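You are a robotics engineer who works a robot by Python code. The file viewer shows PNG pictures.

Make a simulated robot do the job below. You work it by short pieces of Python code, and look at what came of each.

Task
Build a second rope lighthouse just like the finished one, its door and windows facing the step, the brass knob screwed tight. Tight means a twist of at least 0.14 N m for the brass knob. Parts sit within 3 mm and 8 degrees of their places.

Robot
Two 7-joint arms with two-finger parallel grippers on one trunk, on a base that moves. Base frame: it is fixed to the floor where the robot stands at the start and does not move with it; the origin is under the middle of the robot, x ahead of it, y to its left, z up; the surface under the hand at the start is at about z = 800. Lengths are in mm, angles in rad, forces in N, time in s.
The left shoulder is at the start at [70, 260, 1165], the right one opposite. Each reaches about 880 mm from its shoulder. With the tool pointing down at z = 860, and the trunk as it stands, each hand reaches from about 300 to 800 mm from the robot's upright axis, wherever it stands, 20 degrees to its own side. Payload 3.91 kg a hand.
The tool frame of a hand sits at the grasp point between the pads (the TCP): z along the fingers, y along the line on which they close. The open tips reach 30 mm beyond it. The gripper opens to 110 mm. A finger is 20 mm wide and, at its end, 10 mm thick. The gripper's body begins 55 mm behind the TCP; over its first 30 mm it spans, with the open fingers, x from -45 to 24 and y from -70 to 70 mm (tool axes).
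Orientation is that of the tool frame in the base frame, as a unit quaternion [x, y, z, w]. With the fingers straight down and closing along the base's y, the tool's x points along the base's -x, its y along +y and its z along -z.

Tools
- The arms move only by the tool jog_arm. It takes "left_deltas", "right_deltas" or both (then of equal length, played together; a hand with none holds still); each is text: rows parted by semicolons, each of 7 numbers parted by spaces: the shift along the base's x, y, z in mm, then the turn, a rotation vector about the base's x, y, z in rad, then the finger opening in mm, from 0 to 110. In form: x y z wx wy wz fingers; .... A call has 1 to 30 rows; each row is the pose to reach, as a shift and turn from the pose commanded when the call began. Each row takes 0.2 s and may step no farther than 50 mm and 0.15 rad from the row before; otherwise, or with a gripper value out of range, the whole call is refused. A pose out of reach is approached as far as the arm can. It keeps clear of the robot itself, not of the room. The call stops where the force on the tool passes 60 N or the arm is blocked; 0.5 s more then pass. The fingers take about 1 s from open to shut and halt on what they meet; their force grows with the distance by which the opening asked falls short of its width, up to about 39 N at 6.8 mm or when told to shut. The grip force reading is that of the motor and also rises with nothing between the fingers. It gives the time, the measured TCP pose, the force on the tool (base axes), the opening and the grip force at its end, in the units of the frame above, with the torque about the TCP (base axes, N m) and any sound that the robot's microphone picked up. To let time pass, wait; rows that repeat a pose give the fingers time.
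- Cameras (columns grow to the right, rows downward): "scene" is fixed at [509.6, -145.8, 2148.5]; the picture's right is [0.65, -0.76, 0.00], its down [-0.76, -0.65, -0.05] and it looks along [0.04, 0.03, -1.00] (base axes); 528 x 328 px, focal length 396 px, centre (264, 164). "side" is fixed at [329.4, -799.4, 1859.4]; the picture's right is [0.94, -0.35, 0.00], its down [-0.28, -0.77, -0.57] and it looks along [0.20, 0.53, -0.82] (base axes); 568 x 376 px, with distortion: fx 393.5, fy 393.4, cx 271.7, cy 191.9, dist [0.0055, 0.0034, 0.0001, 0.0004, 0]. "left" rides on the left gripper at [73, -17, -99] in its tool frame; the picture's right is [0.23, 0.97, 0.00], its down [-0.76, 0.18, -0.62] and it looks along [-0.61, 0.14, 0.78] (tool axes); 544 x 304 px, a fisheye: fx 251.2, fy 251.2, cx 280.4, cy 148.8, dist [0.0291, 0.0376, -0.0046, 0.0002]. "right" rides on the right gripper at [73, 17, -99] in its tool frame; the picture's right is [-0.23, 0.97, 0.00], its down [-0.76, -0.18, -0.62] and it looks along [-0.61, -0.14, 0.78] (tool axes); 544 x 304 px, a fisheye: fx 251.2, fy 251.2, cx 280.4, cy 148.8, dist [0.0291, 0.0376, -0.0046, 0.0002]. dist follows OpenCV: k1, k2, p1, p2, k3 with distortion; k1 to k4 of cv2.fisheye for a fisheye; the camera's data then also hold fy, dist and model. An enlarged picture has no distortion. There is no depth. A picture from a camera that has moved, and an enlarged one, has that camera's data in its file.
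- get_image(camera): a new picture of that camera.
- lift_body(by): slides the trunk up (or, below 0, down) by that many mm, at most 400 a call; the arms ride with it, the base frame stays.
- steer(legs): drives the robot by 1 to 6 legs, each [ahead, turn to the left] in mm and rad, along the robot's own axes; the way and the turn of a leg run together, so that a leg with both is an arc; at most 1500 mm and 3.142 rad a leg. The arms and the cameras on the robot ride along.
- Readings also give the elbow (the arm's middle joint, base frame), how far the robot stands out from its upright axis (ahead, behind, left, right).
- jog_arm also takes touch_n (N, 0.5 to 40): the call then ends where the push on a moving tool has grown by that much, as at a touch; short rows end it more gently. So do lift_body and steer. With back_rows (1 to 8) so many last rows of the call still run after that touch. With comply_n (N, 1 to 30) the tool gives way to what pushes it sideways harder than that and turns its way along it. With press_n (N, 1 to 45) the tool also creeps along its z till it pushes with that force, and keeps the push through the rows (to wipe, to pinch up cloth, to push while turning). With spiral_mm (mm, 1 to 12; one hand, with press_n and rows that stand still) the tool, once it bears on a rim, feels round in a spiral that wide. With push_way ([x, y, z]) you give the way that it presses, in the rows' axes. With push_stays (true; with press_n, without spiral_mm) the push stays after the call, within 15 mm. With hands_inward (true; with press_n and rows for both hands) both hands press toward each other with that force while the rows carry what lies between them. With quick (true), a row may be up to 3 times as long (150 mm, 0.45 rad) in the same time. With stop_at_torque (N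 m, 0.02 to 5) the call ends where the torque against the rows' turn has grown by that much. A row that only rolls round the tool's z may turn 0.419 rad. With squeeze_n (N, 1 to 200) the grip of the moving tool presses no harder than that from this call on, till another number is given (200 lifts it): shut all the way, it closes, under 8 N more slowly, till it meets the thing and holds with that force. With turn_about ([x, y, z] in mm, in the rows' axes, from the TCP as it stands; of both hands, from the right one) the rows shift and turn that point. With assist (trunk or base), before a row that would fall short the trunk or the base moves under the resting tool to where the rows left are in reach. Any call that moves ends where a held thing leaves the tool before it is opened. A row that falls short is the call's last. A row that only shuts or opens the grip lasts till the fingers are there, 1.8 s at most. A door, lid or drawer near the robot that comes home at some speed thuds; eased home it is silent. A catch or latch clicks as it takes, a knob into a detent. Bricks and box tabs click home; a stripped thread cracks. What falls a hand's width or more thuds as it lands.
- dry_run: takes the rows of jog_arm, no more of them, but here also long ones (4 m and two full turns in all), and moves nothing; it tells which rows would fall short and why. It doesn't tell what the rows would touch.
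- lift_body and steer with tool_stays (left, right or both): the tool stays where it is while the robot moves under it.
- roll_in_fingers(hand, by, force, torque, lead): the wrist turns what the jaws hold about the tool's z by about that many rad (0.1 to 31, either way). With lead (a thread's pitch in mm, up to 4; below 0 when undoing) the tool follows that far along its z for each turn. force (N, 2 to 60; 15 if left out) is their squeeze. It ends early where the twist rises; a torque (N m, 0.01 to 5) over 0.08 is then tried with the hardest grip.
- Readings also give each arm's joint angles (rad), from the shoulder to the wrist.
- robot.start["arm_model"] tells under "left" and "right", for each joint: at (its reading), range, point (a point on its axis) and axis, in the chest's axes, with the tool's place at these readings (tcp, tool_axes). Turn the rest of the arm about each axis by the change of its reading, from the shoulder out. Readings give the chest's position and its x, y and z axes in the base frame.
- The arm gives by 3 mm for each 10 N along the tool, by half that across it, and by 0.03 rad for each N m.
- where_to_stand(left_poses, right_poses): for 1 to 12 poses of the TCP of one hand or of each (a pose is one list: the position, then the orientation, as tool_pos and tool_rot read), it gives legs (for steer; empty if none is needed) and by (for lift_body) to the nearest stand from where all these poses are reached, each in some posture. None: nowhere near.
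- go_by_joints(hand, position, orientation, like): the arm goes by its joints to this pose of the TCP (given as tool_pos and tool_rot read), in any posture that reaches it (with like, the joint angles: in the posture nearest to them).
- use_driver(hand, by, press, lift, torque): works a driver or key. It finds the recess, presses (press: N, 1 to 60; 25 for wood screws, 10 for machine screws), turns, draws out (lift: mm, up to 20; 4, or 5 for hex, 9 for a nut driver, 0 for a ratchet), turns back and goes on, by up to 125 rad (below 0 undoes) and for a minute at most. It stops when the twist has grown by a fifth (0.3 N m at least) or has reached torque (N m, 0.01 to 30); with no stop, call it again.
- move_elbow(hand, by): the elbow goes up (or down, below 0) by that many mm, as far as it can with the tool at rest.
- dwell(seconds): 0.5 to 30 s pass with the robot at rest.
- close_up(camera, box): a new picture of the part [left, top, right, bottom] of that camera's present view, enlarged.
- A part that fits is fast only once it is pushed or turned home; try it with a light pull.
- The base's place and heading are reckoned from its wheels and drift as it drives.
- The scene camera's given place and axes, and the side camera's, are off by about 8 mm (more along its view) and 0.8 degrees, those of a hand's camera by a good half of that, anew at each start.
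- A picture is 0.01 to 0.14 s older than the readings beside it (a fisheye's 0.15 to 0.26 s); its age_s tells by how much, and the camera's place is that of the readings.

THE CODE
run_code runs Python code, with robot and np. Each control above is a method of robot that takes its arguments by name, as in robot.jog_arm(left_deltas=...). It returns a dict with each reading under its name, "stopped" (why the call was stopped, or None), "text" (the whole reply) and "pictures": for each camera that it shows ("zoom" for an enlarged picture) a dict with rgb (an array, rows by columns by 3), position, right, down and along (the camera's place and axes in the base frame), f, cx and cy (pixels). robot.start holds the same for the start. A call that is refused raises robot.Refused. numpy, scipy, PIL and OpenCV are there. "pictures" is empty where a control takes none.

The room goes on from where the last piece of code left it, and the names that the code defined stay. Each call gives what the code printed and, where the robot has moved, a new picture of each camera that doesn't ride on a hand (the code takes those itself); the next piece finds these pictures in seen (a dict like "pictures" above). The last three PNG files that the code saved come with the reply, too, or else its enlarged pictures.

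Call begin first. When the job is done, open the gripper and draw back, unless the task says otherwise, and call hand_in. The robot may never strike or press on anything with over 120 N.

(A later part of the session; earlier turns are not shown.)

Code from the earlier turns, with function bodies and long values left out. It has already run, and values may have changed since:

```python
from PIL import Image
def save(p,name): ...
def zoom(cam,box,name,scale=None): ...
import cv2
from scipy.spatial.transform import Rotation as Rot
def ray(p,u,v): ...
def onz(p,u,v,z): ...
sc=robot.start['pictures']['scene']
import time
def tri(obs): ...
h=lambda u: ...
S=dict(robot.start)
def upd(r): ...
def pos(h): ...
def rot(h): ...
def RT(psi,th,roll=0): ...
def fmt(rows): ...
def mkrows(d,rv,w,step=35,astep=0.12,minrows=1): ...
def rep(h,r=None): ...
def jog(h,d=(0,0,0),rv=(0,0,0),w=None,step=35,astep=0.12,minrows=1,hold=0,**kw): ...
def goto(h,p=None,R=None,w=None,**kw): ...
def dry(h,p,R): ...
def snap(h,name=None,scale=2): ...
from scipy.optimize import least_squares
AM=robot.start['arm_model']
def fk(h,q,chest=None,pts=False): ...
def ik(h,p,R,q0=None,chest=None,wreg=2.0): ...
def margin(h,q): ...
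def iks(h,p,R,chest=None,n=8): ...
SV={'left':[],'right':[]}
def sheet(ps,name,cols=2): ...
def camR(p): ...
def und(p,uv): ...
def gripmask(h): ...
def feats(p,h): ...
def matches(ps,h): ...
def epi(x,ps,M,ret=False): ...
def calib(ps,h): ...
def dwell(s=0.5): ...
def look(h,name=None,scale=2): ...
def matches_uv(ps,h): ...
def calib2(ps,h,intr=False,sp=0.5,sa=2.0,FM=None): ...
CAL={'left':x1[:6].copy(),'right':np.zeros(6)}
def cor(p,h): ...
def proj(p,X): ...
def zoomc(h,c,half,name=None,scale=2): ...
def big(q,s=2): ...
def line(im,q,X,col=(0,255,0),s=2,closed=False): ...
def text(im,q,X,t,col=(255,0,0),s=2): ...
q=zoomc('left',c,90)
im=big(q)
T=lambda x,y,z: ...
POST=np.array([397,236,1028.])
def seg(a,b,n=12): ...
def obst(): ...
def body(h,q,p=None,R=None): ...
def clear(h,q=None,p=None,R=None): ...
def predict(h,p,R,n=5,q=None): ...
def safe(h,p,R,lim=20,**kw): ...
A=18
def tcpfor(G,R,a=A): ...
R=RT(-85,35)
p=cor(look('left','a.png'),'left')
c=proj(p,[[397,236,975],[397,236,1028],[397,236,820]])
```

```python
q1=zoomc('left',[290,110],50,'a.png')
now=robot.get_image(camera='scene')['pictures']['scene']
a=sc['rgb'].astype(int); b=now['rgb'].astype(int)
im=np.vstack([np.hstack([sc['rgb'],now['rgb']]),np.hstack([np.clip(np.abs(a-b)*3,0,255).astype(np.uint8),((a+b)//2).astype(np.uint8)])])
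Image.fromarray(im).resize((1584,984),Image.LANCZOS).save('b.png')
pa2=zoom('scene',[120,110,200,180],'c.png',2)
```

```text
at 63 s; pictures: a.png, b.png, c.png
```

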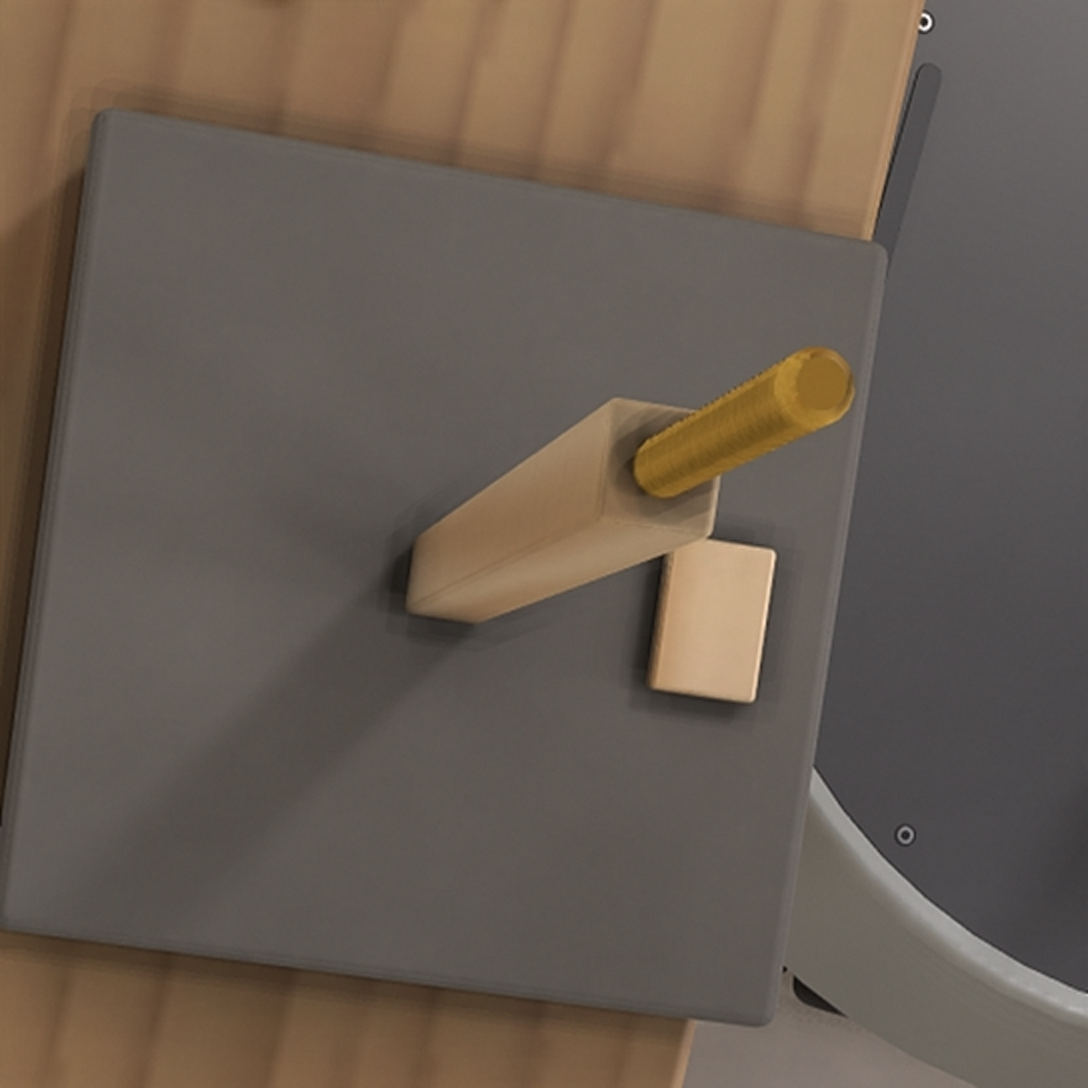

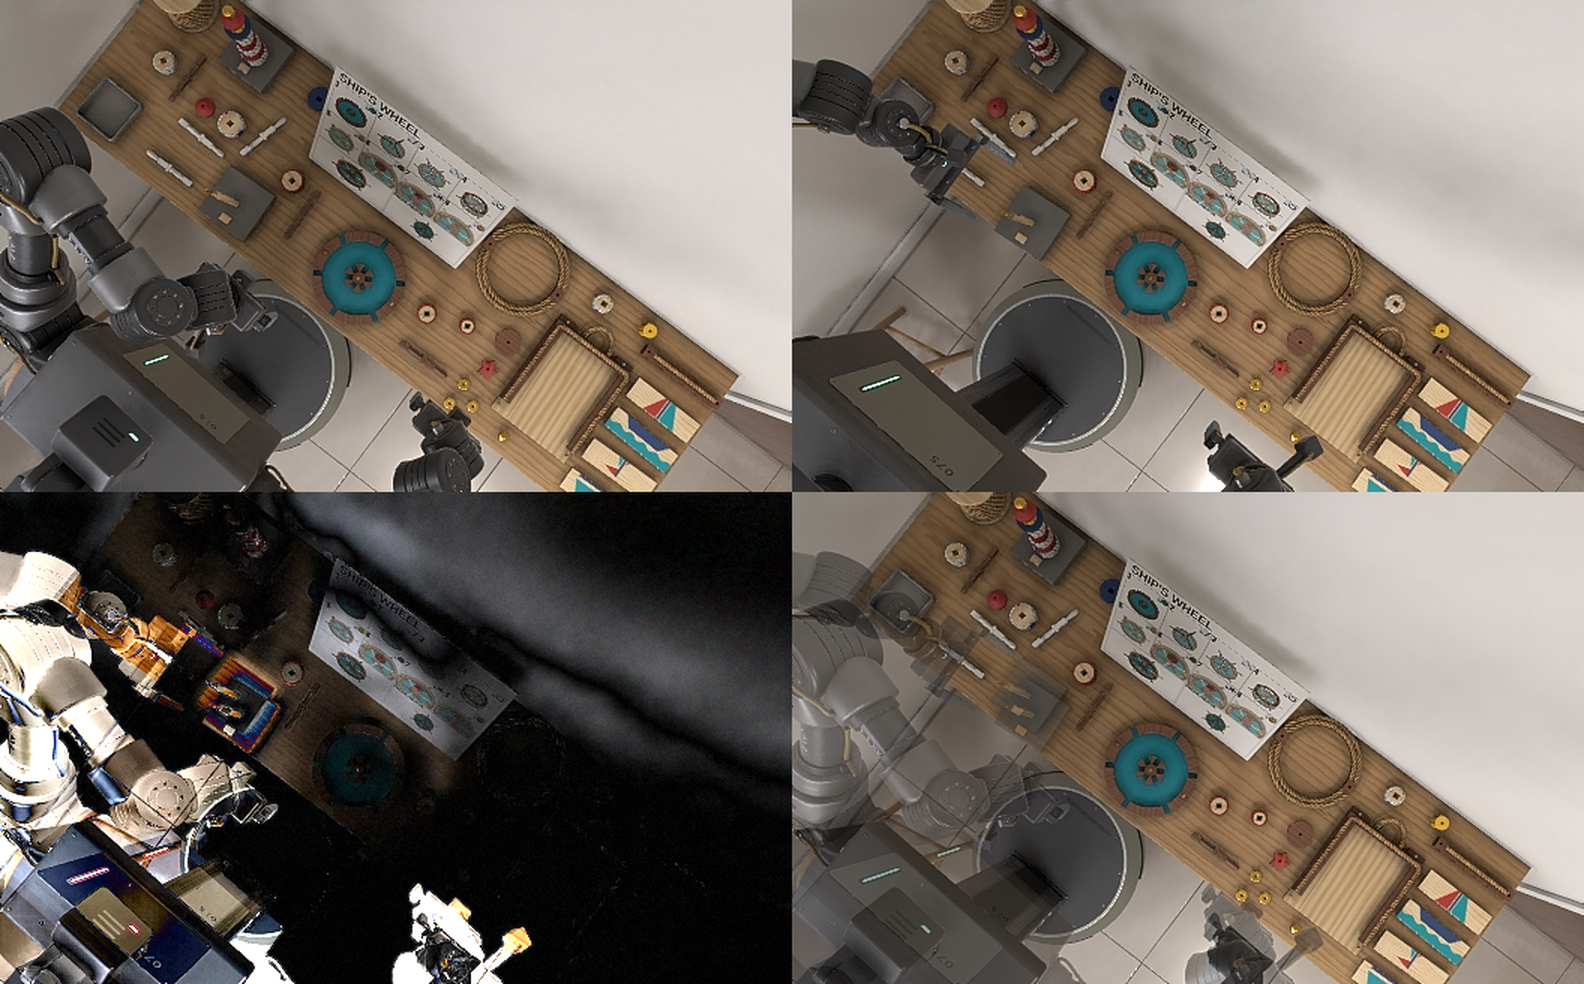

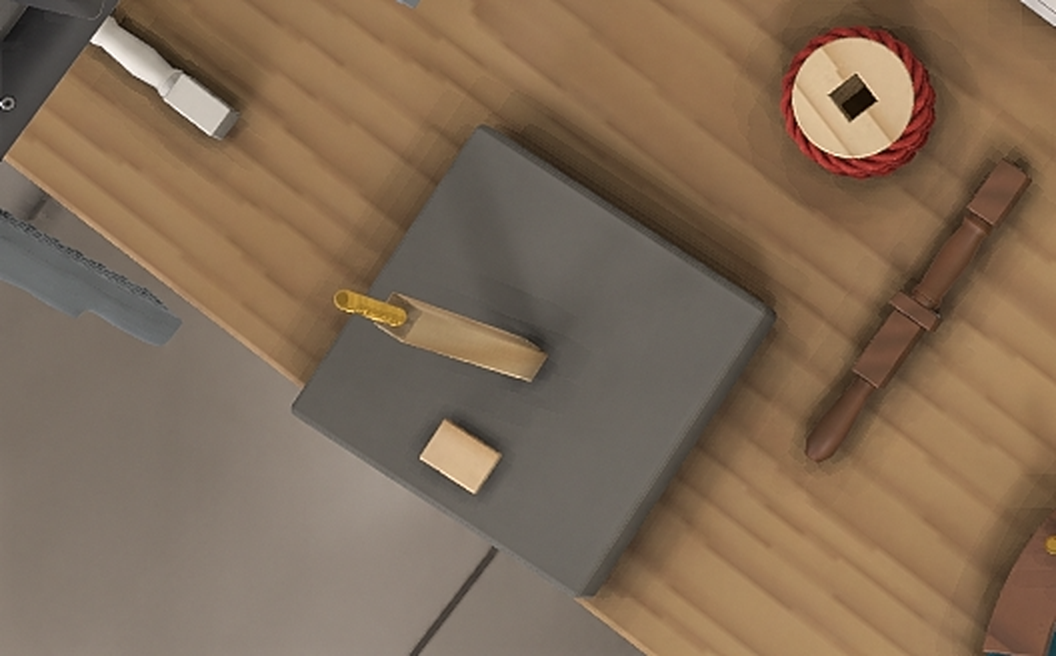

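```python
POST=np.array([370,203,1030.])
print('tip on z1028',onz(q1,h(822),h(384),1028).round(1),'sq',onz(q1,h(665),h(468),975).round(1))
safe('left',[440,300,1080],RT(-110,55))
p=cor(look('left','a.png'),'left'); SV['left'].append(snap('left'))
c=proj(p,[[370,203,930],[370,203,1028],[370,203,820]]); print(c)
q2=zoomc('left',(c[1]+c[2])/2+[0,0],75,'b.png')
```

```text
tip on z1028 [ 367.9  202.4 1028. ] sq [368.3 203.1 975. ]
   left [ 441.6  299.3 1080. ] q [1.534, 1.023, -1.981, 1.665, -0.777, 0.845, -2.71] clear [(82, 'upper', 'lwall'), (92, 'fore', 'lwall')]
[[298.54596059  93.54892146]
 [325.55264684  43.70387378]
 [281.73378775 124.901406  ]]
at 65 s; pictures: scene, side, a.png, b.png
```

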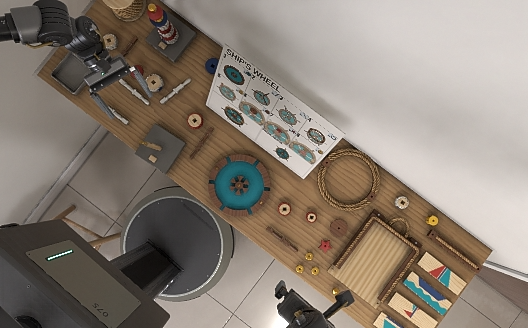

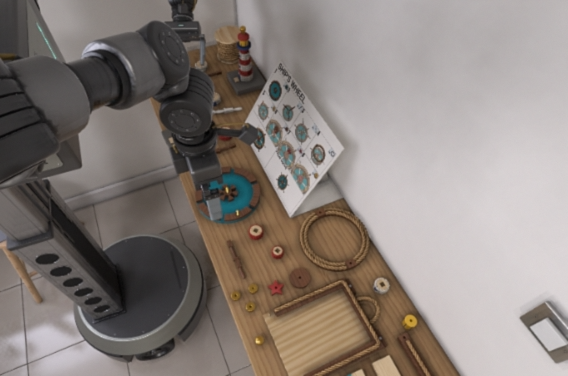

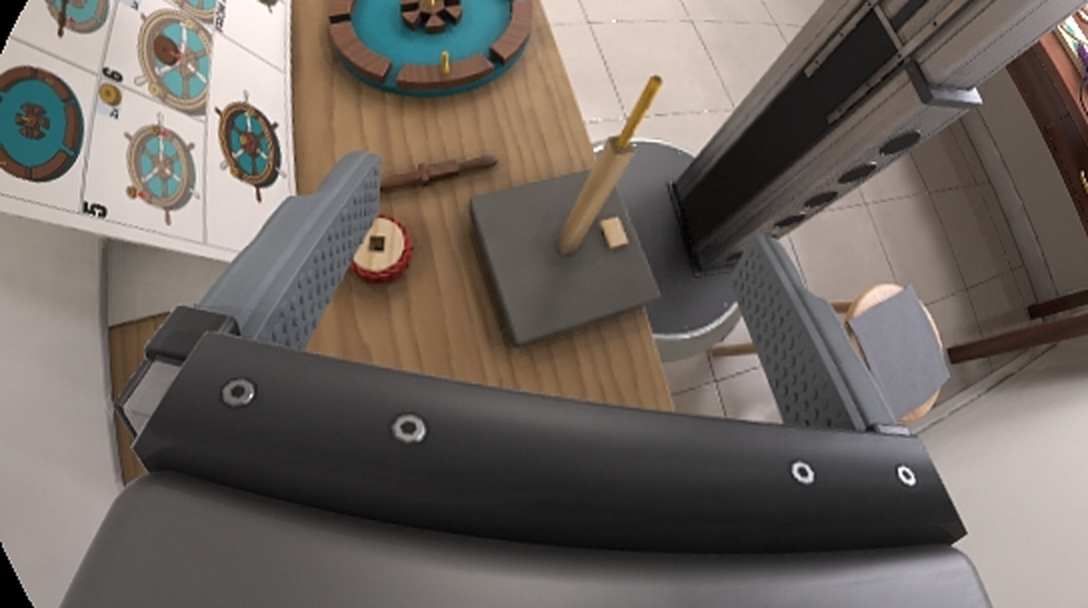

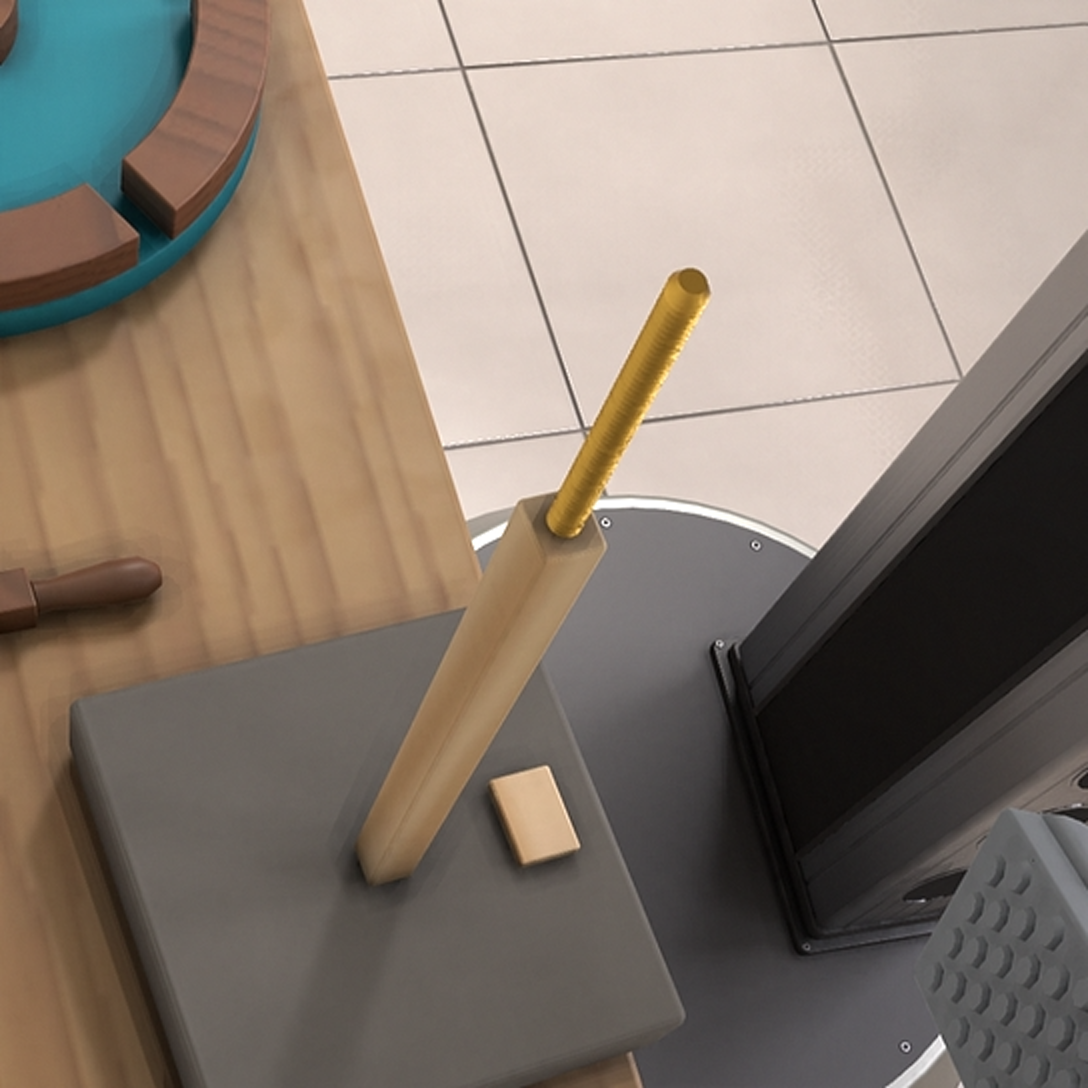

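```python
def T2(*o): return tri([(q,h(u),h(v)) for q,u,v in o])
print('tip',T2((q1,822,384),(q2,692,281)))
print('sq c1 (+x,-y)',T2((q1,613,397),(q2,521,500)))
print('sq c2 (+x,+y)',T2((q1,602,518),(q2,546,557)))
print('sq c3 (-x,+y)',T2((q1,713,536),(q2,608,545)))
print('foot c2',T2((q1,407,612),(q2,370,884)))
print('step',T2((q1,776,549),(q2,549,766)),T2((q1,755,703),(q2,580,846)),T2((q1,650,687),(q2,522,864)))
print('plate',T2((q1,98,110),(q2,74,703)),T2((q1,770,1025),(q2,684,1018)))
for z in (822,):
  C=np.array([onz(q1,h(u),h(v),z) for u,v in [(97,108),(888,243),(770,1027),(-3,927)]]); print(C.round(1))
  for i in range(4):
    d=C[(i+1)%4]-C[i]; print(np.linalg.norm(d).round(1),np.degrees(np.arctan2(d[1],d[0])).round(1))
print(C.mean(0))
```

```text
tip (array([ 369.7,  203.9, 1035.1]), [0.2, 0.2])
sq c1 (+x,-y) (array([375.9, 199.1, 980.3]), [0.1, 0.1])
sq c2 (+x,+y) (array([374.3, 210.2, 981.2]), [0.3, 0.3])
sq c3 (-x,+y) (array([363.3, 208.8, 980.6]), [0.2, 0.2])
foot c2 (array([374.9, 210.8, 832.5]), [0.2, 0.2])
step (array([321.9, 186.1, 832.6]), [0.3, 0.3]) (array([319.5, 209.5, 834.3]), [0.2, 0.2]) (array([335.7, 211.7, 833.7]), [0.0, 0.0])
plate (array([438.3, 152.5, 830.6]), [0.3, 0.3]) (array([302. , 257. , 829.7]), [0.2, 0.2])
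[[439.3 150.1 822. ]
 [315.6 133.2 822. ]
 [299.6 257.7 822. ]
 [422.1 273.9 822. ]]
124.8 -172.3
125.5 97.3
123.6 7.5
125.0 -82.1
[369.12886734 203.72294524 822.        ]
at 65 s; pictures: none, as the robot has not moved
```

```python
POST=np.array([369.4,203.9,1035.]); YAW=7.6
def hv(a): return np.array([np.cos(np.radians(a)),np.sin(np.radians(a)),0])
psi=YAW-90; R=RT(psi,52)
G=np.array([POST[0],POST[1],862])
safe('left',tcpfor(G-70*hv(psi)+[0,0,160],R),R,w=50)
upd(robot.lift_body(by=-100)); rep('left')
safe('left',tcpfor(G-60*hv(psi)+[0,0,10],R),R)
p=cor(look('left'),'left'); im=big(p)
line(im,p,[[POST[0],POST[1],830],[POST[0],POST[1],980]]); Image.fromarray(im).save('a.png')
print(predict('left',tcpfor(G,R),R))
```

```text
SHORT 3.2 0.004 time: 66.1
left_tool_pos: [357.9, 284.2, 1032.7]
left_tool_rot: [0.677, -0.592, 0.328, 0.289]
left_force: [-0.7, -0.5, -0.1]
left_wrist_torque: [-0.03, -0.02, 0.03]
left_width: 49.6
left_grasp_force: 0.1
left_joint angles: [1.236, 1.335, -1.922, 2.117, -0.374, 0.262, -2.375]
left_elbow: [174.5, 619.
   left [ 357.9  284.2 1032.7] q [1.236, 1.335, -1.922, 2.117, -0.374, 0.262, -2.375] clear [(29, 'upper', 'lwall'), (39, 'fore', 'lwall')]
left pos [357.3 287.6 933.3] F [-0.5, -0.8, 0.0] T [0.0, -0.01, -0.04] w 49.6 g 0.0 q [1.255, 1.332, -1.946, 2.114, -0.367, 0.265, -2.377] elb [179.0, 620.3, 1237.9] stop: None
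   left [358.7 277.5 884.9] q [1.129, 1.237, -1.969, 2.007, -0.248, 0.255, -2.445] clear [(41, 'upper', 'lwall'), (51, 'fore', 'lwall')]
([(27, 'cam', 'post'), (35, 'grip', 'post'), (38, 'cam', 'post')], array([ 1.09,  1.09, -1.95,  2.03, -0.21,  0.1 , -2.38]))
at 69 s; pictures: scene, side, a.png
```

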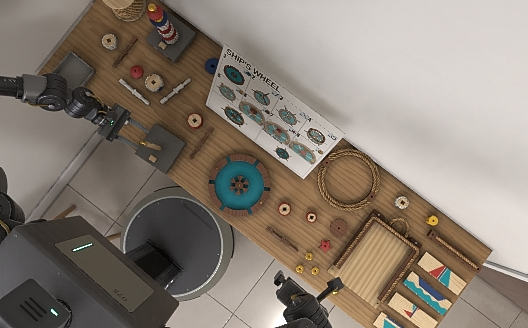

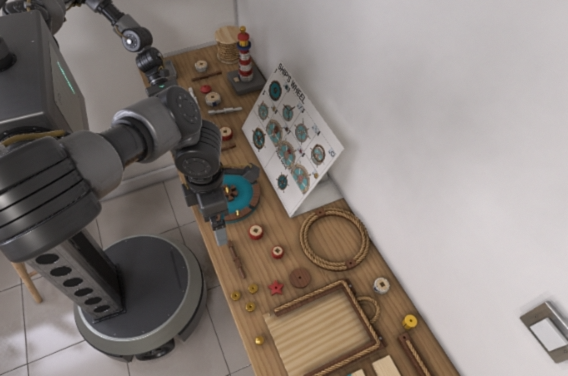

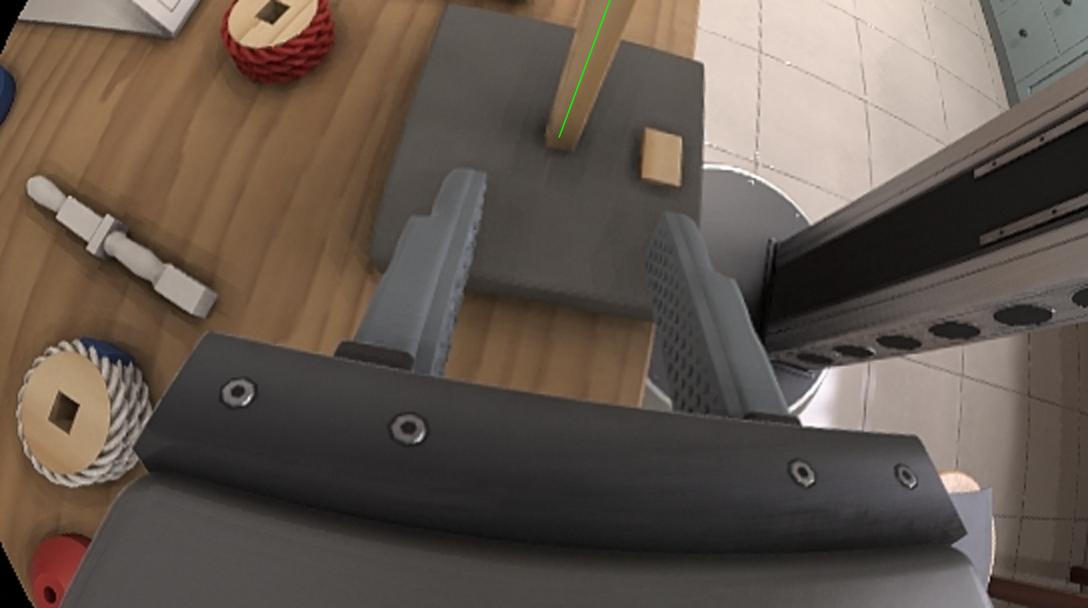

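```python
def fine(h,p,R,n=2,tol=0.5,**kw):
    for i in range(n):
        dwell(0.5)
        if np.linalg.norm(np.array(p)-pos(h))<tol and (R*rot(h).inv()).magnitude()<0.004: break
        goto(h,p,R,**kw)
    else: dwell(0.5)
goto('left',tcpfor(G,R,12),R,step=12)
fine('left',tcpfor(G,R,12),R); rep('left')
p=cor(snap('left'),'left'); im=big(p)
line(im,p,[[POST[0],POST[1],830],[POST[0],POST[1],980]]); Image.fromarray(im).save('a.png')
r=jog('left',w=0,squeeze_n=25); dwell(1); rep('left')
p=cor(snap('left','b.png'),'left')
```

```text
left pos [370.7 214.2 870. ] F [-0.5, 0.2, 0.4] T [-0.01, 0.01, 0.01] w 49.6 g 0.1 q [1.093, 1.079, -1.965, 2.019, -0.19, 0.101, -2.379] elb [247.9, 578.3, 1181.0] stop: None
left pos [371.1 214.  870. ] F [2.3, 1.2, 0.8] T [-0.03, -0.04, -0.01] w 12.0 g 24.1 q [1.093, 1.079, -1.963, 2.021, -0.19, 0.098, -2.377] elb [247.9, 578.3, 1181.0] stop: None
at 77 s; pictures: scene, side, a.png, b.png
```

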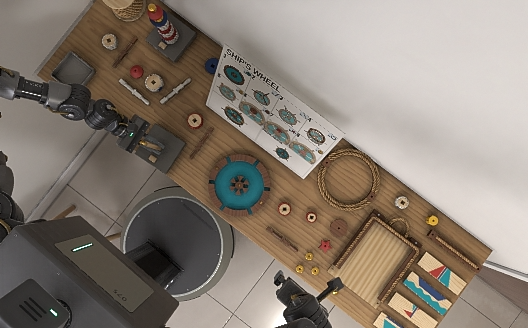

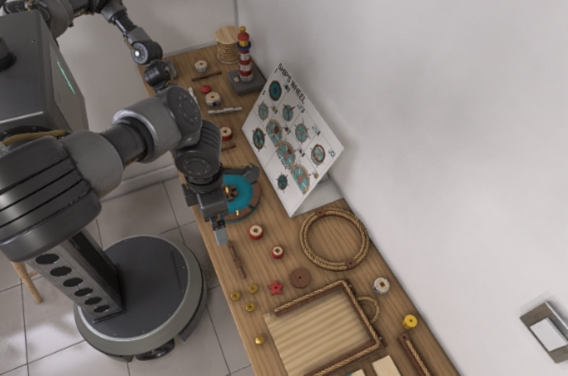

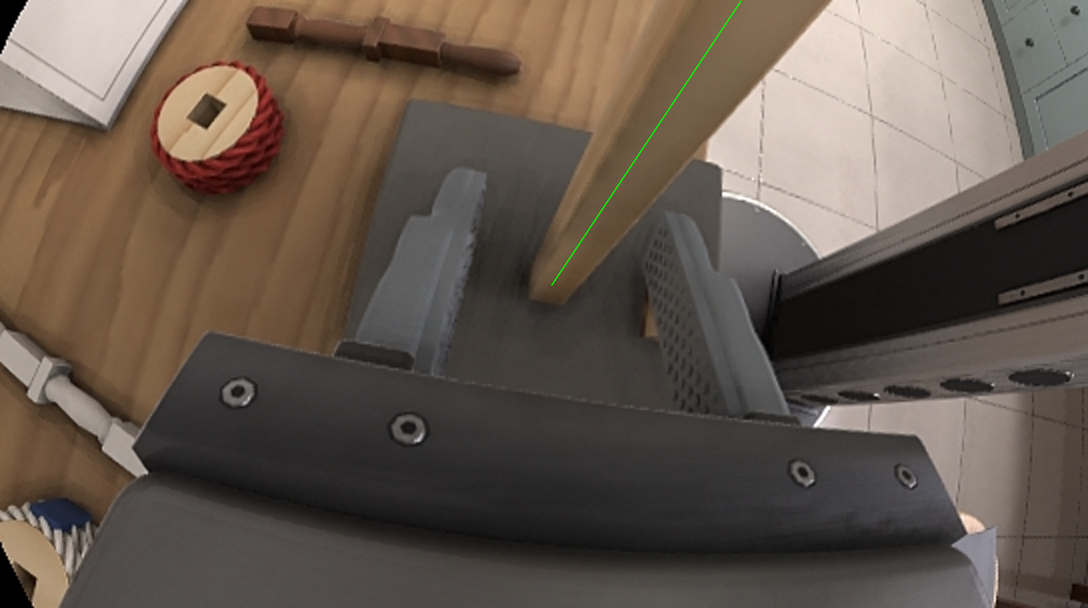

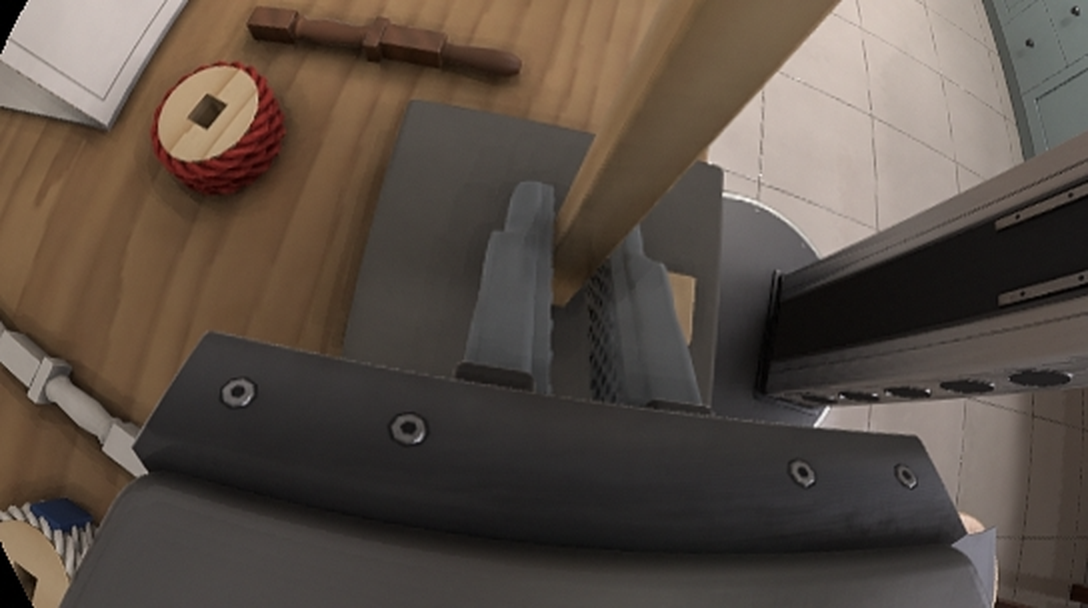

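```python
r=jog('left',d=(0,0,1.5),hold=2); dwell(0.5); rep('left')
r=jog('left',d=(11,7,0),step=3); dwell(0.5); rep('left')
r=jog('left',d=(12,7,0),step=3); dwell(0.5); rep('left')
r=jog('left',d=(0,0,-1.5),hold=2); dwell(0.5); rep('left')
p=cor(snap('left','b.png'),'left')
```

```text
left pos [371.  214.  870.1] F [2.3, 2.1, -6.6] T [-0.05, 0.07, -0.02] w 12.0 g 23.5 q [1.093, 1.079, -1.963, 2.023, -0.192, 0.096, -2.375] elb [247.9, 578.3, 1181.0] stop: None
left pos [379.8 219.2 868.6] F [-2.9, -3.1, -0.4] T [0.18, -0.01, 0.06] w 12.0 g 23.9 q [1.103, 1.077, -1.957, 1.99, -0.206, 0.138, -2.374] elb [249.2, 581.5, 1181.2] stop: None
left pos [390.1 225.4 868.7] F [-3.3, -2.0, -0.6] T [0.22, -0.04, 0.07] w 12.0 g 23.7 q [1.115, 1.073, -1.948, 1.953, -0.22, 0.176, -2.368] elb [249.1, 575.0, 1186.9] stop: None
left pos [390.1 225.4 868.7] F [-3.8, -1.9, 0.6] T [0.3, 0.01, 0.03] w 12.0 g 23.2 q [1.115, 1.073, -1.948, 1.951, -0.22, 0.176, -2.368] elb [249.1, 575.0, 1186.9] stop: None
at 83 s; pictures: scene, side, b.png
```

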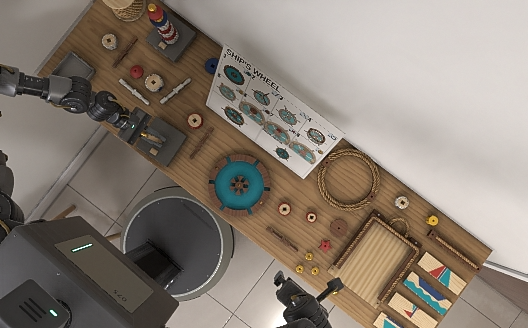

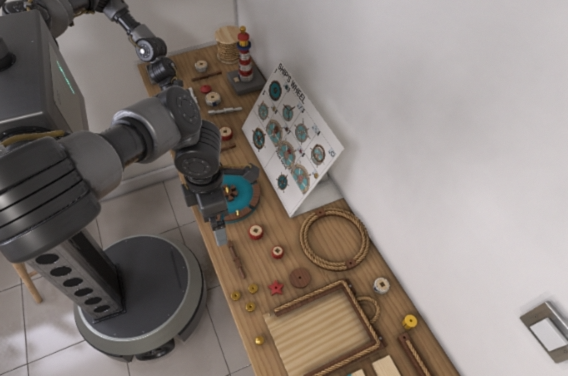

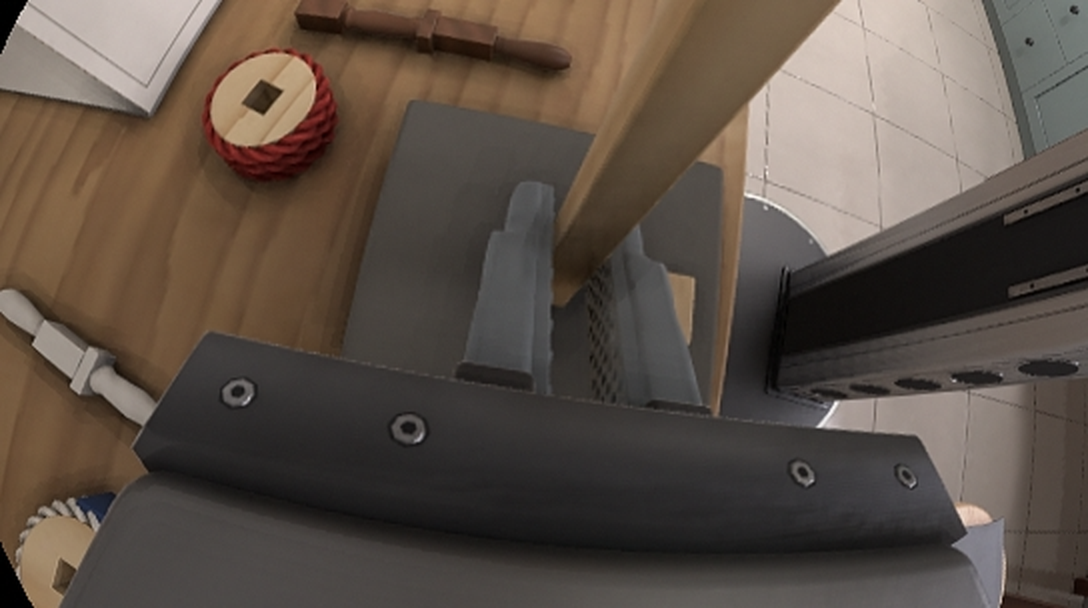

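```python
jog('left',d=(-0.8,-0.5,0),hold=1)
r=jog('left',w=50); dwell(0.5); rep('left')
POST=np.array([388.5,215.3,1035.])
goto('left',pos('left')-65*hv(psi)+[0,0,15],R,step=20)
safe('left',pos('left')+[30,0,170],R)
safe('left',[480,330,1060],RT(-75,40),w=110)
p=cor(look('left','a.png'),'left'); SV['left'].append(snap('left'))
```

```text
left pos [391.5 226.  869.3] F [-0.2, -0.7, -0.4] T [-0.01, -0.02, -0.02] w 50.1 g 0.1 q [1.112, 1.077, -1.946, 1.953, -0.215, 0.171, -2.365] elb [248.4, 577.3, 1180.3] stop: None
   left [ 410.9  289.6 1053.6] q [1.492, 1.354, -1.73, 2.147, -0.639, 0.4, -2.124] clear [(28, 'upper', 'lwall'), (38, 'fore', 'lwall')]
   left [ 481.3  331.6 1061.1] q [1.597, 1.239, -1.684, 1.953, -0.881, 0.354, -2.063] clear [(43, 'upper', 'lwall'), (53, 'fore', 'lwall')]
at 89 s; pictures: scene, side, a.png
```

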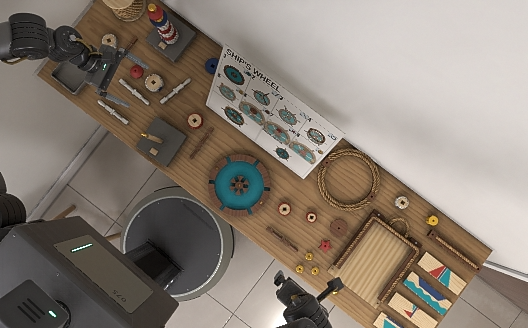

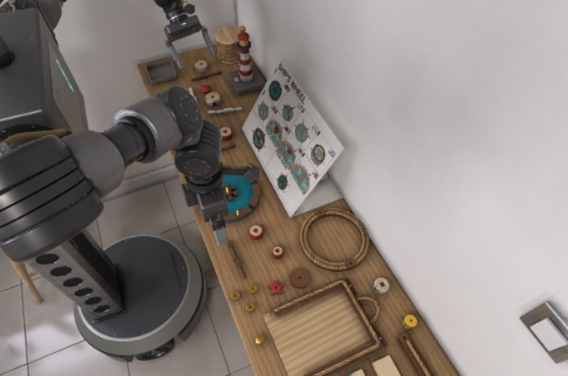

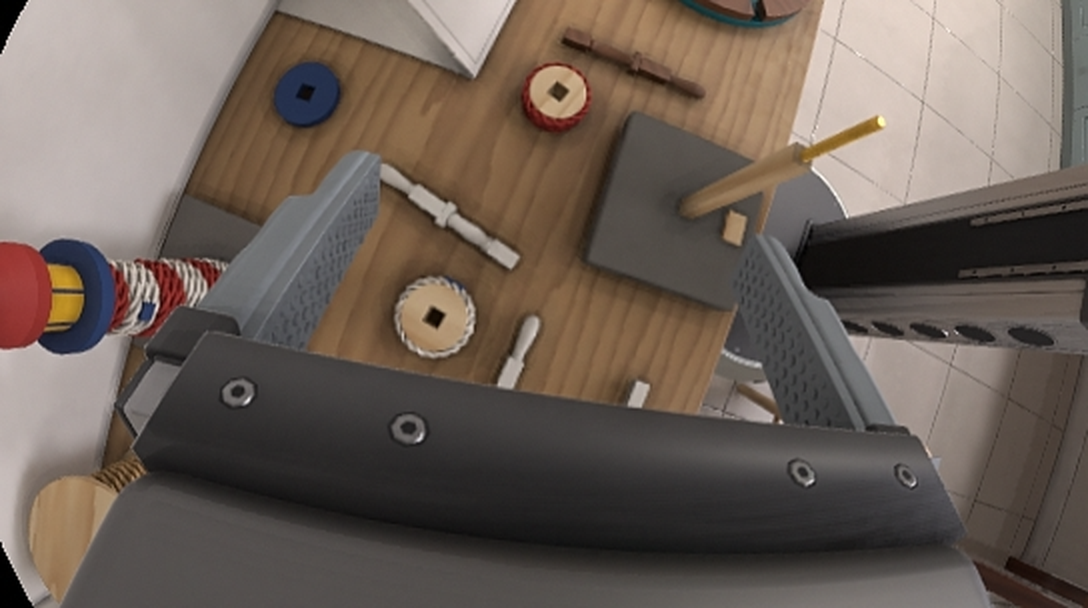

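```python
from scipy.ndimage import map_coordinates, gaussian_filter
def gray(q,ch=None):
    key='g%s'%str(ch)
    if key not in q:
        a=q['rgb'].astype(float); q[key]=gaussian_filter(a.mean(2) if ch is None else a@np.array(ch,float),0.7)
    return q[key]
def samp(q,X,ch=None):
    sh=X.shape[:-1]; uv=proj(q,X.reshape(-1,3)); return map_coordinates(gray(q,ch),[uv[:,1],uv[:,0]],order=1,mode='nearest').reshape(sh)
def ortho(q,c,z,half=35,ppm=8,grid=10):
    n=int(2*half*ppm); t=(np.arange(n)+.5)/ppm-half
    X=np.stack([c[0]-t[:,None]+0*t[None],c[1]-t[None]+0*t[:,None],np.full((n,n),float(z))],-1)
    uv=proj(q,X.reshape(-1,3)).reshape(n,n,2).astype(np.float32)
    im=cv2.remap(q['rgb'],uv[...,0],uv[...,1],cv2.INTER_CUBIC)
    if grid:
        for g in np.arange(np.ceil((c[0]-half)/grid)*grid,c[0]+half,grid):
            r_=int((c[0]-g+half)*ppm); cv2.line(im,(0,r_),(12,r_),(0,255,0),1); cv2.putText(im,'%d'%g,(14,r_+4),0,0.4,(0,255,0),1,cv2.LINE_AA)
        for g in np.arange(np.ceil((c[1]-half)/grid)*grid,c[1]+half,grid):
            r_=int((c[1]-g+half)*ppm); cv2.line(im,(r_,0),(r_,12),(0,255,0),1); cv2.putText(im,'%d'%g,(r_-12,25),0,0.4,(0,255,0),1,cv2.LINE_AA)
    return im
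def oline(im,c,X,half=35,ppm=8,col=(0,255,0),closed=True):
    X=np.array(X); uv=np.c_[(c[1]-X[:,1]+half)*ppm-.5,(c[0]-X[:,0]+half)*ppm-.5]
    cv2.polylines(im,[np.round(uv*16).astype(np.int32)],closed,col,1,cv2.LINE_AA,4)
def sqpts(x,n=9,sides=(0,1,2,3)):
    P=[];N=[]
    for k in sides:
        nn=hv(x[3]+90*k); tt=hv(x[3]+90*k+90)
        for s in np.linspace(-.36,.36,n): P.append(np.array(x[:3])+nn*x[4]/2+tt*s*x[4]); N.append(nn)
    return np.array(P),np.array(N)
def sqc(x): return np.array([np.array(x[:3])+hv(x[3]+45+90*k)*x[4]/np.sqrt(2) for k in range(4)])
def circ(c,r,n=48): return np.array([np.array(c[:3],float)+r*hv(a) for a in np.arange(n)*360/n])
def coarse_sq(q,c,z,size=13.2,rng_=8,pol=1,ch=None):
    best=(-1e9,)
    g=np.arange(-rng_,rng_+.1,0.6); D=np.stack(np.meshgrid(g,g,[0.],indexing='ij'),-1).reshape(-1,3)
    for yaw in np.arange(-45,45,3):
        P,N=sqpts([c[0],c[1],z,yaw,size],5)
        s=pol*(samp(q,P[None]+D[:,None]+0.7*N,ch)-samp(q,P[None]+D[:,None]-0.7*N,ch))
        s=np.sqrt(np.maximum(s.reshape(len(D),4,5).mean(2),0)).sum(1); i=s.argmax()
        if s[i]>best[0]: best=(s[i],np.array([c[0]+D[i,0],c[1]+D[i,1],z,yaw,size]))
    return best[1]
def edges(q,P,N,rg=1.2,pol=1,ch=None):
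    t=np.arange(-rg,rg+.01,0.05); I=samp(q,P[:,None]+N[:,None]*t[None,:,None],ch)
    from scipy.ndimage import gaussian_filter1d
    g=gaussian_filter1d(I,2,axis=1,order=1,mode='nearest'); g=np.abs(g) if pol==0 else pol*g
    i=g.argmax(1); return P+N*t[i][:,None],g.max(1)
def fit_sq(qs,x0s,z=None,size=None,pol=1,ch=None,sides=(0,1,2,3),rg=1.2):
    obs=[]
    for q,x0 in zip(qs,x0s):
        P,N=sqpts(x0,9,sides); E,g=edges(q,P,N,rg,pol,ch); o=np.array(q['position']); obs.append((o,E-o,np.repeat(sides,9)))
    x=np.mean(x0s,0)
    def f(x):
        r=[]
        for o,d,k in obs:
            X=o+d*((x[2]-o[2])/d[:,2])[:,None]; nn=np.array([hv(x[3]+90*i) for i in k])
            r.append(np.sum((X-x[:3])*nn,1)-x[4]/2)
        return np.r_[np.concatenate(r),0 if z is None else 50*(x[2]-z),0 if size is None else 50*(x[4]-size)]
    s=least_squares(f,x,loss='soft_l1',f_scale=0.1); return s.x.round(2),round(float(np.median(np.abs(s.fun))),2)
def zat(h,X,half=25,name=None):
    p=cor(snap(h),h); return zoomc(h,proj(p,X)[0],half,name)
qa=[zat('left',[523,368,825],28),zat('left',[516,178,825],28),zat('left',[698,258,808],28)]
safe('left',[545,280,1080],RT(-20,38))
dwell()
qb=[zat('left',[523,368,825],28),zat('left',[516,178,825],28),zat('left',[698,258,808],28)]
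ims=[]
for i,(c,z) in enumerate([((523,368),825),((516,178),825),((698,258),808)]):
    xs=[coarse_sq(q,c,z) for q in (qa[i],qb[i])]; print(xs)
    x,e=fit_sq([qa[i],qb[i]],xs); print(x,e)
    row=[]
    for q in (qa[i],qb[i]):
        im=ortho(q,x,x[2],35,6); oline(im,x,sqc(x),35,6); oline(im,x,circ(x,25),35,6); row.append(im)
    ims.append(np.vstack(row))
Image.fromarray(np.hstack(ims)).save('a.png')
```

```text
left [ 546.5  280.4 1080. ] q [1.662, 0.976, -1.667, 2.176, -1.054, -0.457, -0.827] clear [(93, 'upper', 'lwall'), (103, 'fore', 'lwall')]
[array([524. , 369. , 825. ,  -6. ,  13.2]), array([526.4, 368.4, 825. ,  -6. ,  13.2])]
[525.54 371.04 808.    -6.12  13.4 ] 0.21
[array([515.2, 177.2, 825. , -12. ,  13.2]), array([518.2, 176.6, 825. , -12. ,  13.2])]
[516.65 170.51 808.67 -12.32  13.33] 0.72
[array([700.2, 255.4, 808. ,   6. ,  13.2]), array([702.6, 255.4, 808. ,   6. ,  13.2])]
[704.52 254.48 801.95   9.5   13.08] 0.55
at 92 s; pictures: scene, side, a.png
```

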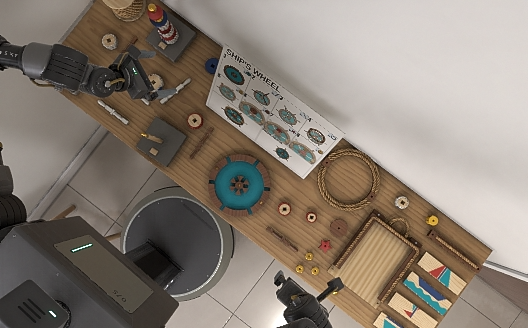

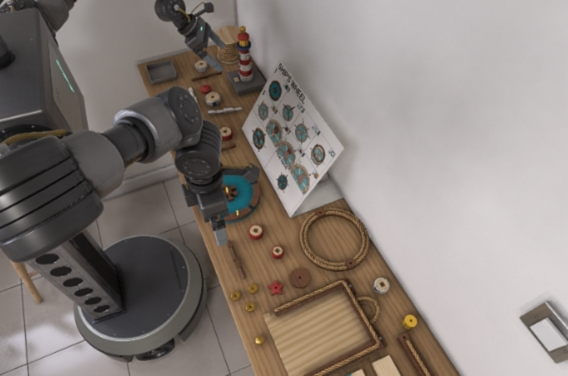

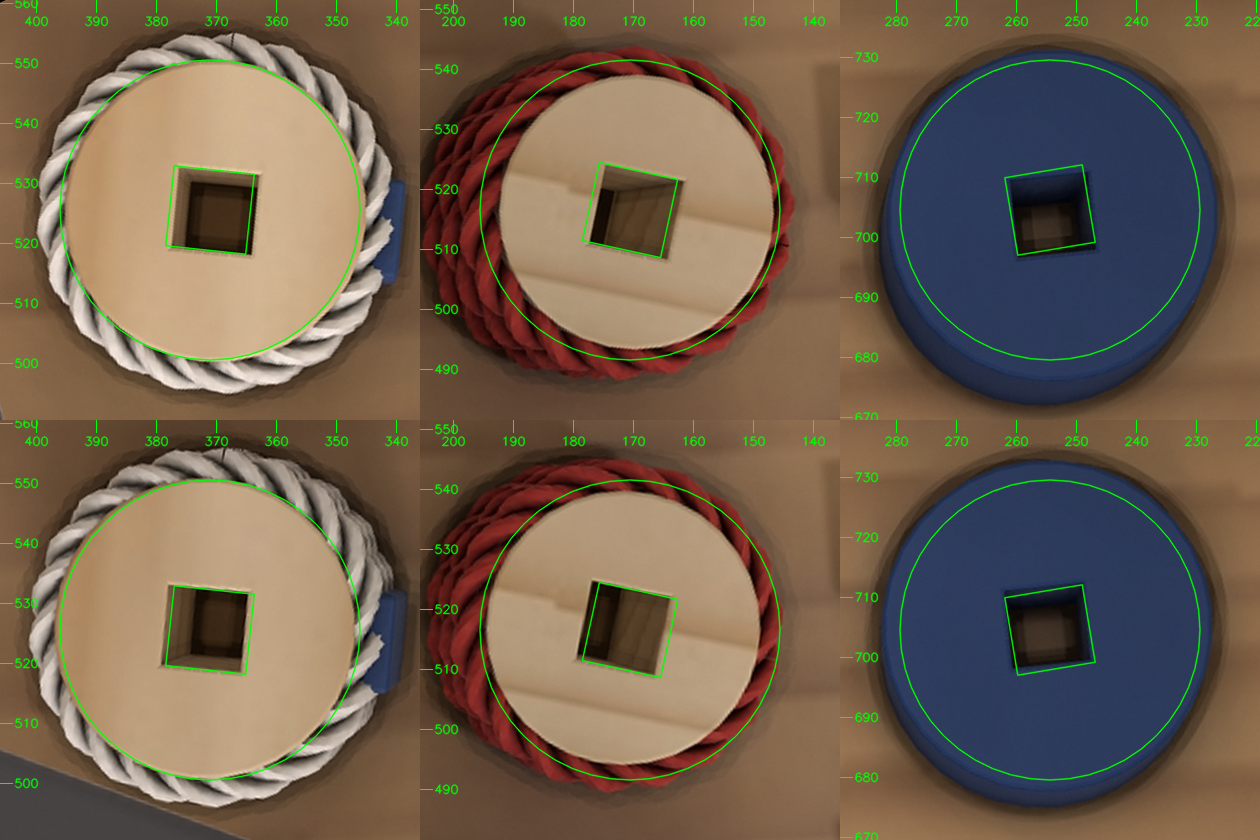

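```python
SV['left'].append(snap('left'))
print(len(SV['left']))
t0=time.time()
FM=matches_uv(SV['left'],'left')
x1,e,pts=calib2(SV['left'],'left',False,FM=FM,sp=0.7,sa=2)
print(x1[9:].reshape(-1,6).round(1)); print(time.time()-t0)
for p in SV['left'][-3:]: print(p['position'],p['along'],p['age_s'])
print(qa[0]['position'],qb[0]['position'],qa[0]['f'],qb[0]['f'])
```

```text
15
x [-1.17  0.48  1.1  -6.58 -0.31  0.49  0.   -0.   -0.  ] med 0.269 sd [0.41 0.39 1.05 1.01 1.   1.57 0.01 0.01 0.01]
view rms [0.28 0.49 0.32 0.79 0.52 1.16]
[[-0.1 -0.4 -0.1 -0.8  0.1 -0.6]
 [ 0.   0.6 -0.5 -0.4 -0.1 -0.2]
 [-0.4 -0.1  0.7  0.2  0.5  1.2]
 [-0.3 -0.1  0.4  0.8  0.5  0.8]
 [ 0.2 -0.3 -0.6  1.8 -0.1 -0.5]
 [ 0.2  0.7  0.2  0.2 -0.4 -1.7]
 [ 0.2  0.3 -0.3  0.1  0.7 -1.4]
 [ 0.  -1.3 -0.  -0.6 -0.1  2.4]
 [ 0.2  0.1 -0.1 -0.2  0.1  1.6]
 [-0.3  0.6  0.3 -0.2 -0.2 -0.7]
 [ 0.4 -0.6 -0.1 -0.2 -0.6  0.8]
 [ 0.  -0.1  0.2  0.4  0.3  0.7]
 [ 0.1  0.3  0.1 -1.5 -0.4 -0. ]
 [ 0.5  0.1 -0.1  0.9 -1.2 -0.9]
 [-0.5  0.2  0.  -0.9  0.9 -1.3]]
52.79824614524841
[ 469.8  329.2 1195.7] [-0.2289 -0.2262 -0.9468] 0.177
[ 494.1  342.9 1183.4] [-0.1278 -0.0757 -0.989 ] 0.179
[ 549.3  296.8 1202.2] [-0.042  -0.1327 -0.9902] 0.168
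[ 494.72641121  343.47125069 1181.6410296 ] [ 549.13615335  297.66791125 1200.45856968] 2029.4 2029.4
at 92 s; pictures: none, as the robot has not moved
```

```python
CAL['left']=x1[:6].copy()
print(S['chest position'])
for cz in (1200,1300):
  for psi_ in (52.6,70,97.6):
    R_=RT(psi_,50)
    for z in (845,1075):
        print(cz,psi_,z,ik('right',tcpfor([388.5,215,z],R_),R_,q0=[1.3,0,-1.5,1.7,-0.7,-0.6,-1.2],chest=(0,0,cz)))
for cz in (950,1050):
  for n,G_ in (('w3',[760,-530,818]),('lant',[780,-645,818])):
    for th in (30,50):
        R_=RT(-25,th); print(cz,n,th,ik('right',tcpfor(G_,R_),R_,q0=[1.3,0.6,0.5,0.7,0,0,0],chest=(0,0,cz)))
```

```text
[0.5, -0.3, 1289.6]
1200 52.6 845 (array([ 0.83, -0.06, -1.49,  1.82, -0.58, -1.18, -1.67]), 0.0, array([ 350., -206.,  950.]))
1200 52.6 1075 (array([ 2.06, -0.27, -1.68,  2.02, -1.  , -0.55, -0.16]), 0.0, array([ 385., -128., 1365.]))
1200 70 845 (array([ 0.94,  0.  , -1.49,  1.8 , -0.66, -0.82, -1.75]), 0.0, array([ 377., -231.,  978.]))
1200 70 1075 (array([ 1.85, -0.1 , -1.59,  2.01, -0.85, -0.45, -0.74]), 0.0, array([ 430., -193., 1302.]))
1200 97.6 845 (array([ 1.12,  0.02, -1.58,  1.61, -0.68, -0.21, -1.98]), 0.0, array([ 411., -235., 1036.]))
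1200 97.6 1075 (array([ 1.7 ,  0.01, -1.52,  1.83, -0.73, -0.  , -1.39]), 0.0, array([ 445., -234., 1250.]))
1300 52.6 845 (array([ 0.75, -0.03, -1.74,  1.61,  0.  , -0.98, -2.06]), 0.0, array([ 324., -218., 1021.]))
1300 52.6 1075 (array([ 1.69, -0.29, -1.75,  1.98, -1.08, -0.82, -0.33]), 0.0, array([ 422., -122., 1338.]))
1300 70 845 (array([ 0.79,  0.02, -1.63,  1.58, -0.3 , -0.68, -2.09]), 0.0, array([ 339., -238., 1033.]))
1300 70 1075 (array([ 1.48, -0.08, -1.6 ,  1.97, -0.87, -0.67, -1.03]), 0.0, array([ 443., -197., 1266.]))
1300 97.6 845 (array([ 0.97, -0.01, -1.68,  1.38, -0.53, -0.13, -2.22]), 0.0, array([ 380., -226., 1083.]))
1300 97.6 1075 (array([ 1.44,  0.01, -1.55,  1.79, -0.74, -0.14, -1.62]), 0.0, array([ 445., -233., 1250.]))
950 w3 30 (array([1.86, 0.15, 1.93, 0.66, 1.05, 0.27, 1.06]), 0.0, array([ 428., -345., 1045.]))
950 w3 50 (array([ 1.12,  0.12,  0.29,  1.18,  1.02, -1.24,  2.12]), 0.0, array([ 419., -316.,  812.]))
950 lant 30 (array([1.81, 0.49, 2.56, 0.3 , 0.62, 0.73, 0.58]), 22.5, array([ 393., -452., 1001.]))
950 lant 50 (array([ 1.51,  0.22,  1.08,  0.66,  0.86, -0.64,  1.62]), 0.0, array([ 433., -369.,  944.]))
1050 w3 30 (array([1.65, 0.11, 1.75, 0.67, 1.02, 0.  , 1.18]), 0.0, array([ 442., -331., 1073.]))
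1050 w3 50 (array([ 1.03, -0.03,  0.65,  1.19,  0.79, -0.98,  2.04]), 0.0, array([ 408., -269.,  878.]))
1050 lant 30 (array([ 1.39,  0.49,  0.16,  0.18,  0.06, -1.03,  2.99]), 12.1, array([ 402., -441., 1020.]))
1050 lant 50 (array([ 1.39,  0.2 ,  1.29,  0.68,  0.67, -0.55,  1.6 ]), 0.0, array([ 430., -365.,  992.]))
at 92 s; pictures: none, as the robot has not moved
```

```python
ims=[ortho(cor(SV['left'][i],'left'),(450,40),800,150,2,50) for i in (1,2,3,9)]
Image.fromarray(np.vstack([np.hstack(ims[:2]),np.hstack(ims[2:])])).save('a.png')
for i in (2,3,4,9):
    print(i,SV['left'][i]['position'])
P=[cor(p,'left') for p in SV['left']]
print('pin left',tri([(P[3],261,491-304),(P[4],799-544,456-304),(P[5],266,751-608),(P[9],267,1333-1216)]))
print('pin mid',tri([(P[3],303,417-304),(P[2],881-544,130),(P[9],367,1324-1216),(P[8],875-544,1070-912)]))
print('pin right',tri([(P[3],340,345-304),(P[2],944-544,103),(P[9],452,1311-1216),(P[8],930-544,1021-912)]))
```

```text
2 [ 483.    14.5 1121.1]
3 [ 488.6  -36.8 1111.3]
4 [ 456.7  -94.3 1129.3]
9 [ 536.8   -2.1 1058.9]
pin left (array([443.6,  13.7, 829.9]), [0.9, 0.4, 0.7, 0.6])
pin mid (array([448. , -80. , 848.4]), [0.7, 0.9, 1.2, 0.9])
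pin right (array([ 452.6, -175.1,  846.2]), [0.6, 1.7, 3.8, 2.2])
at 92 s; pictures: a.png
```

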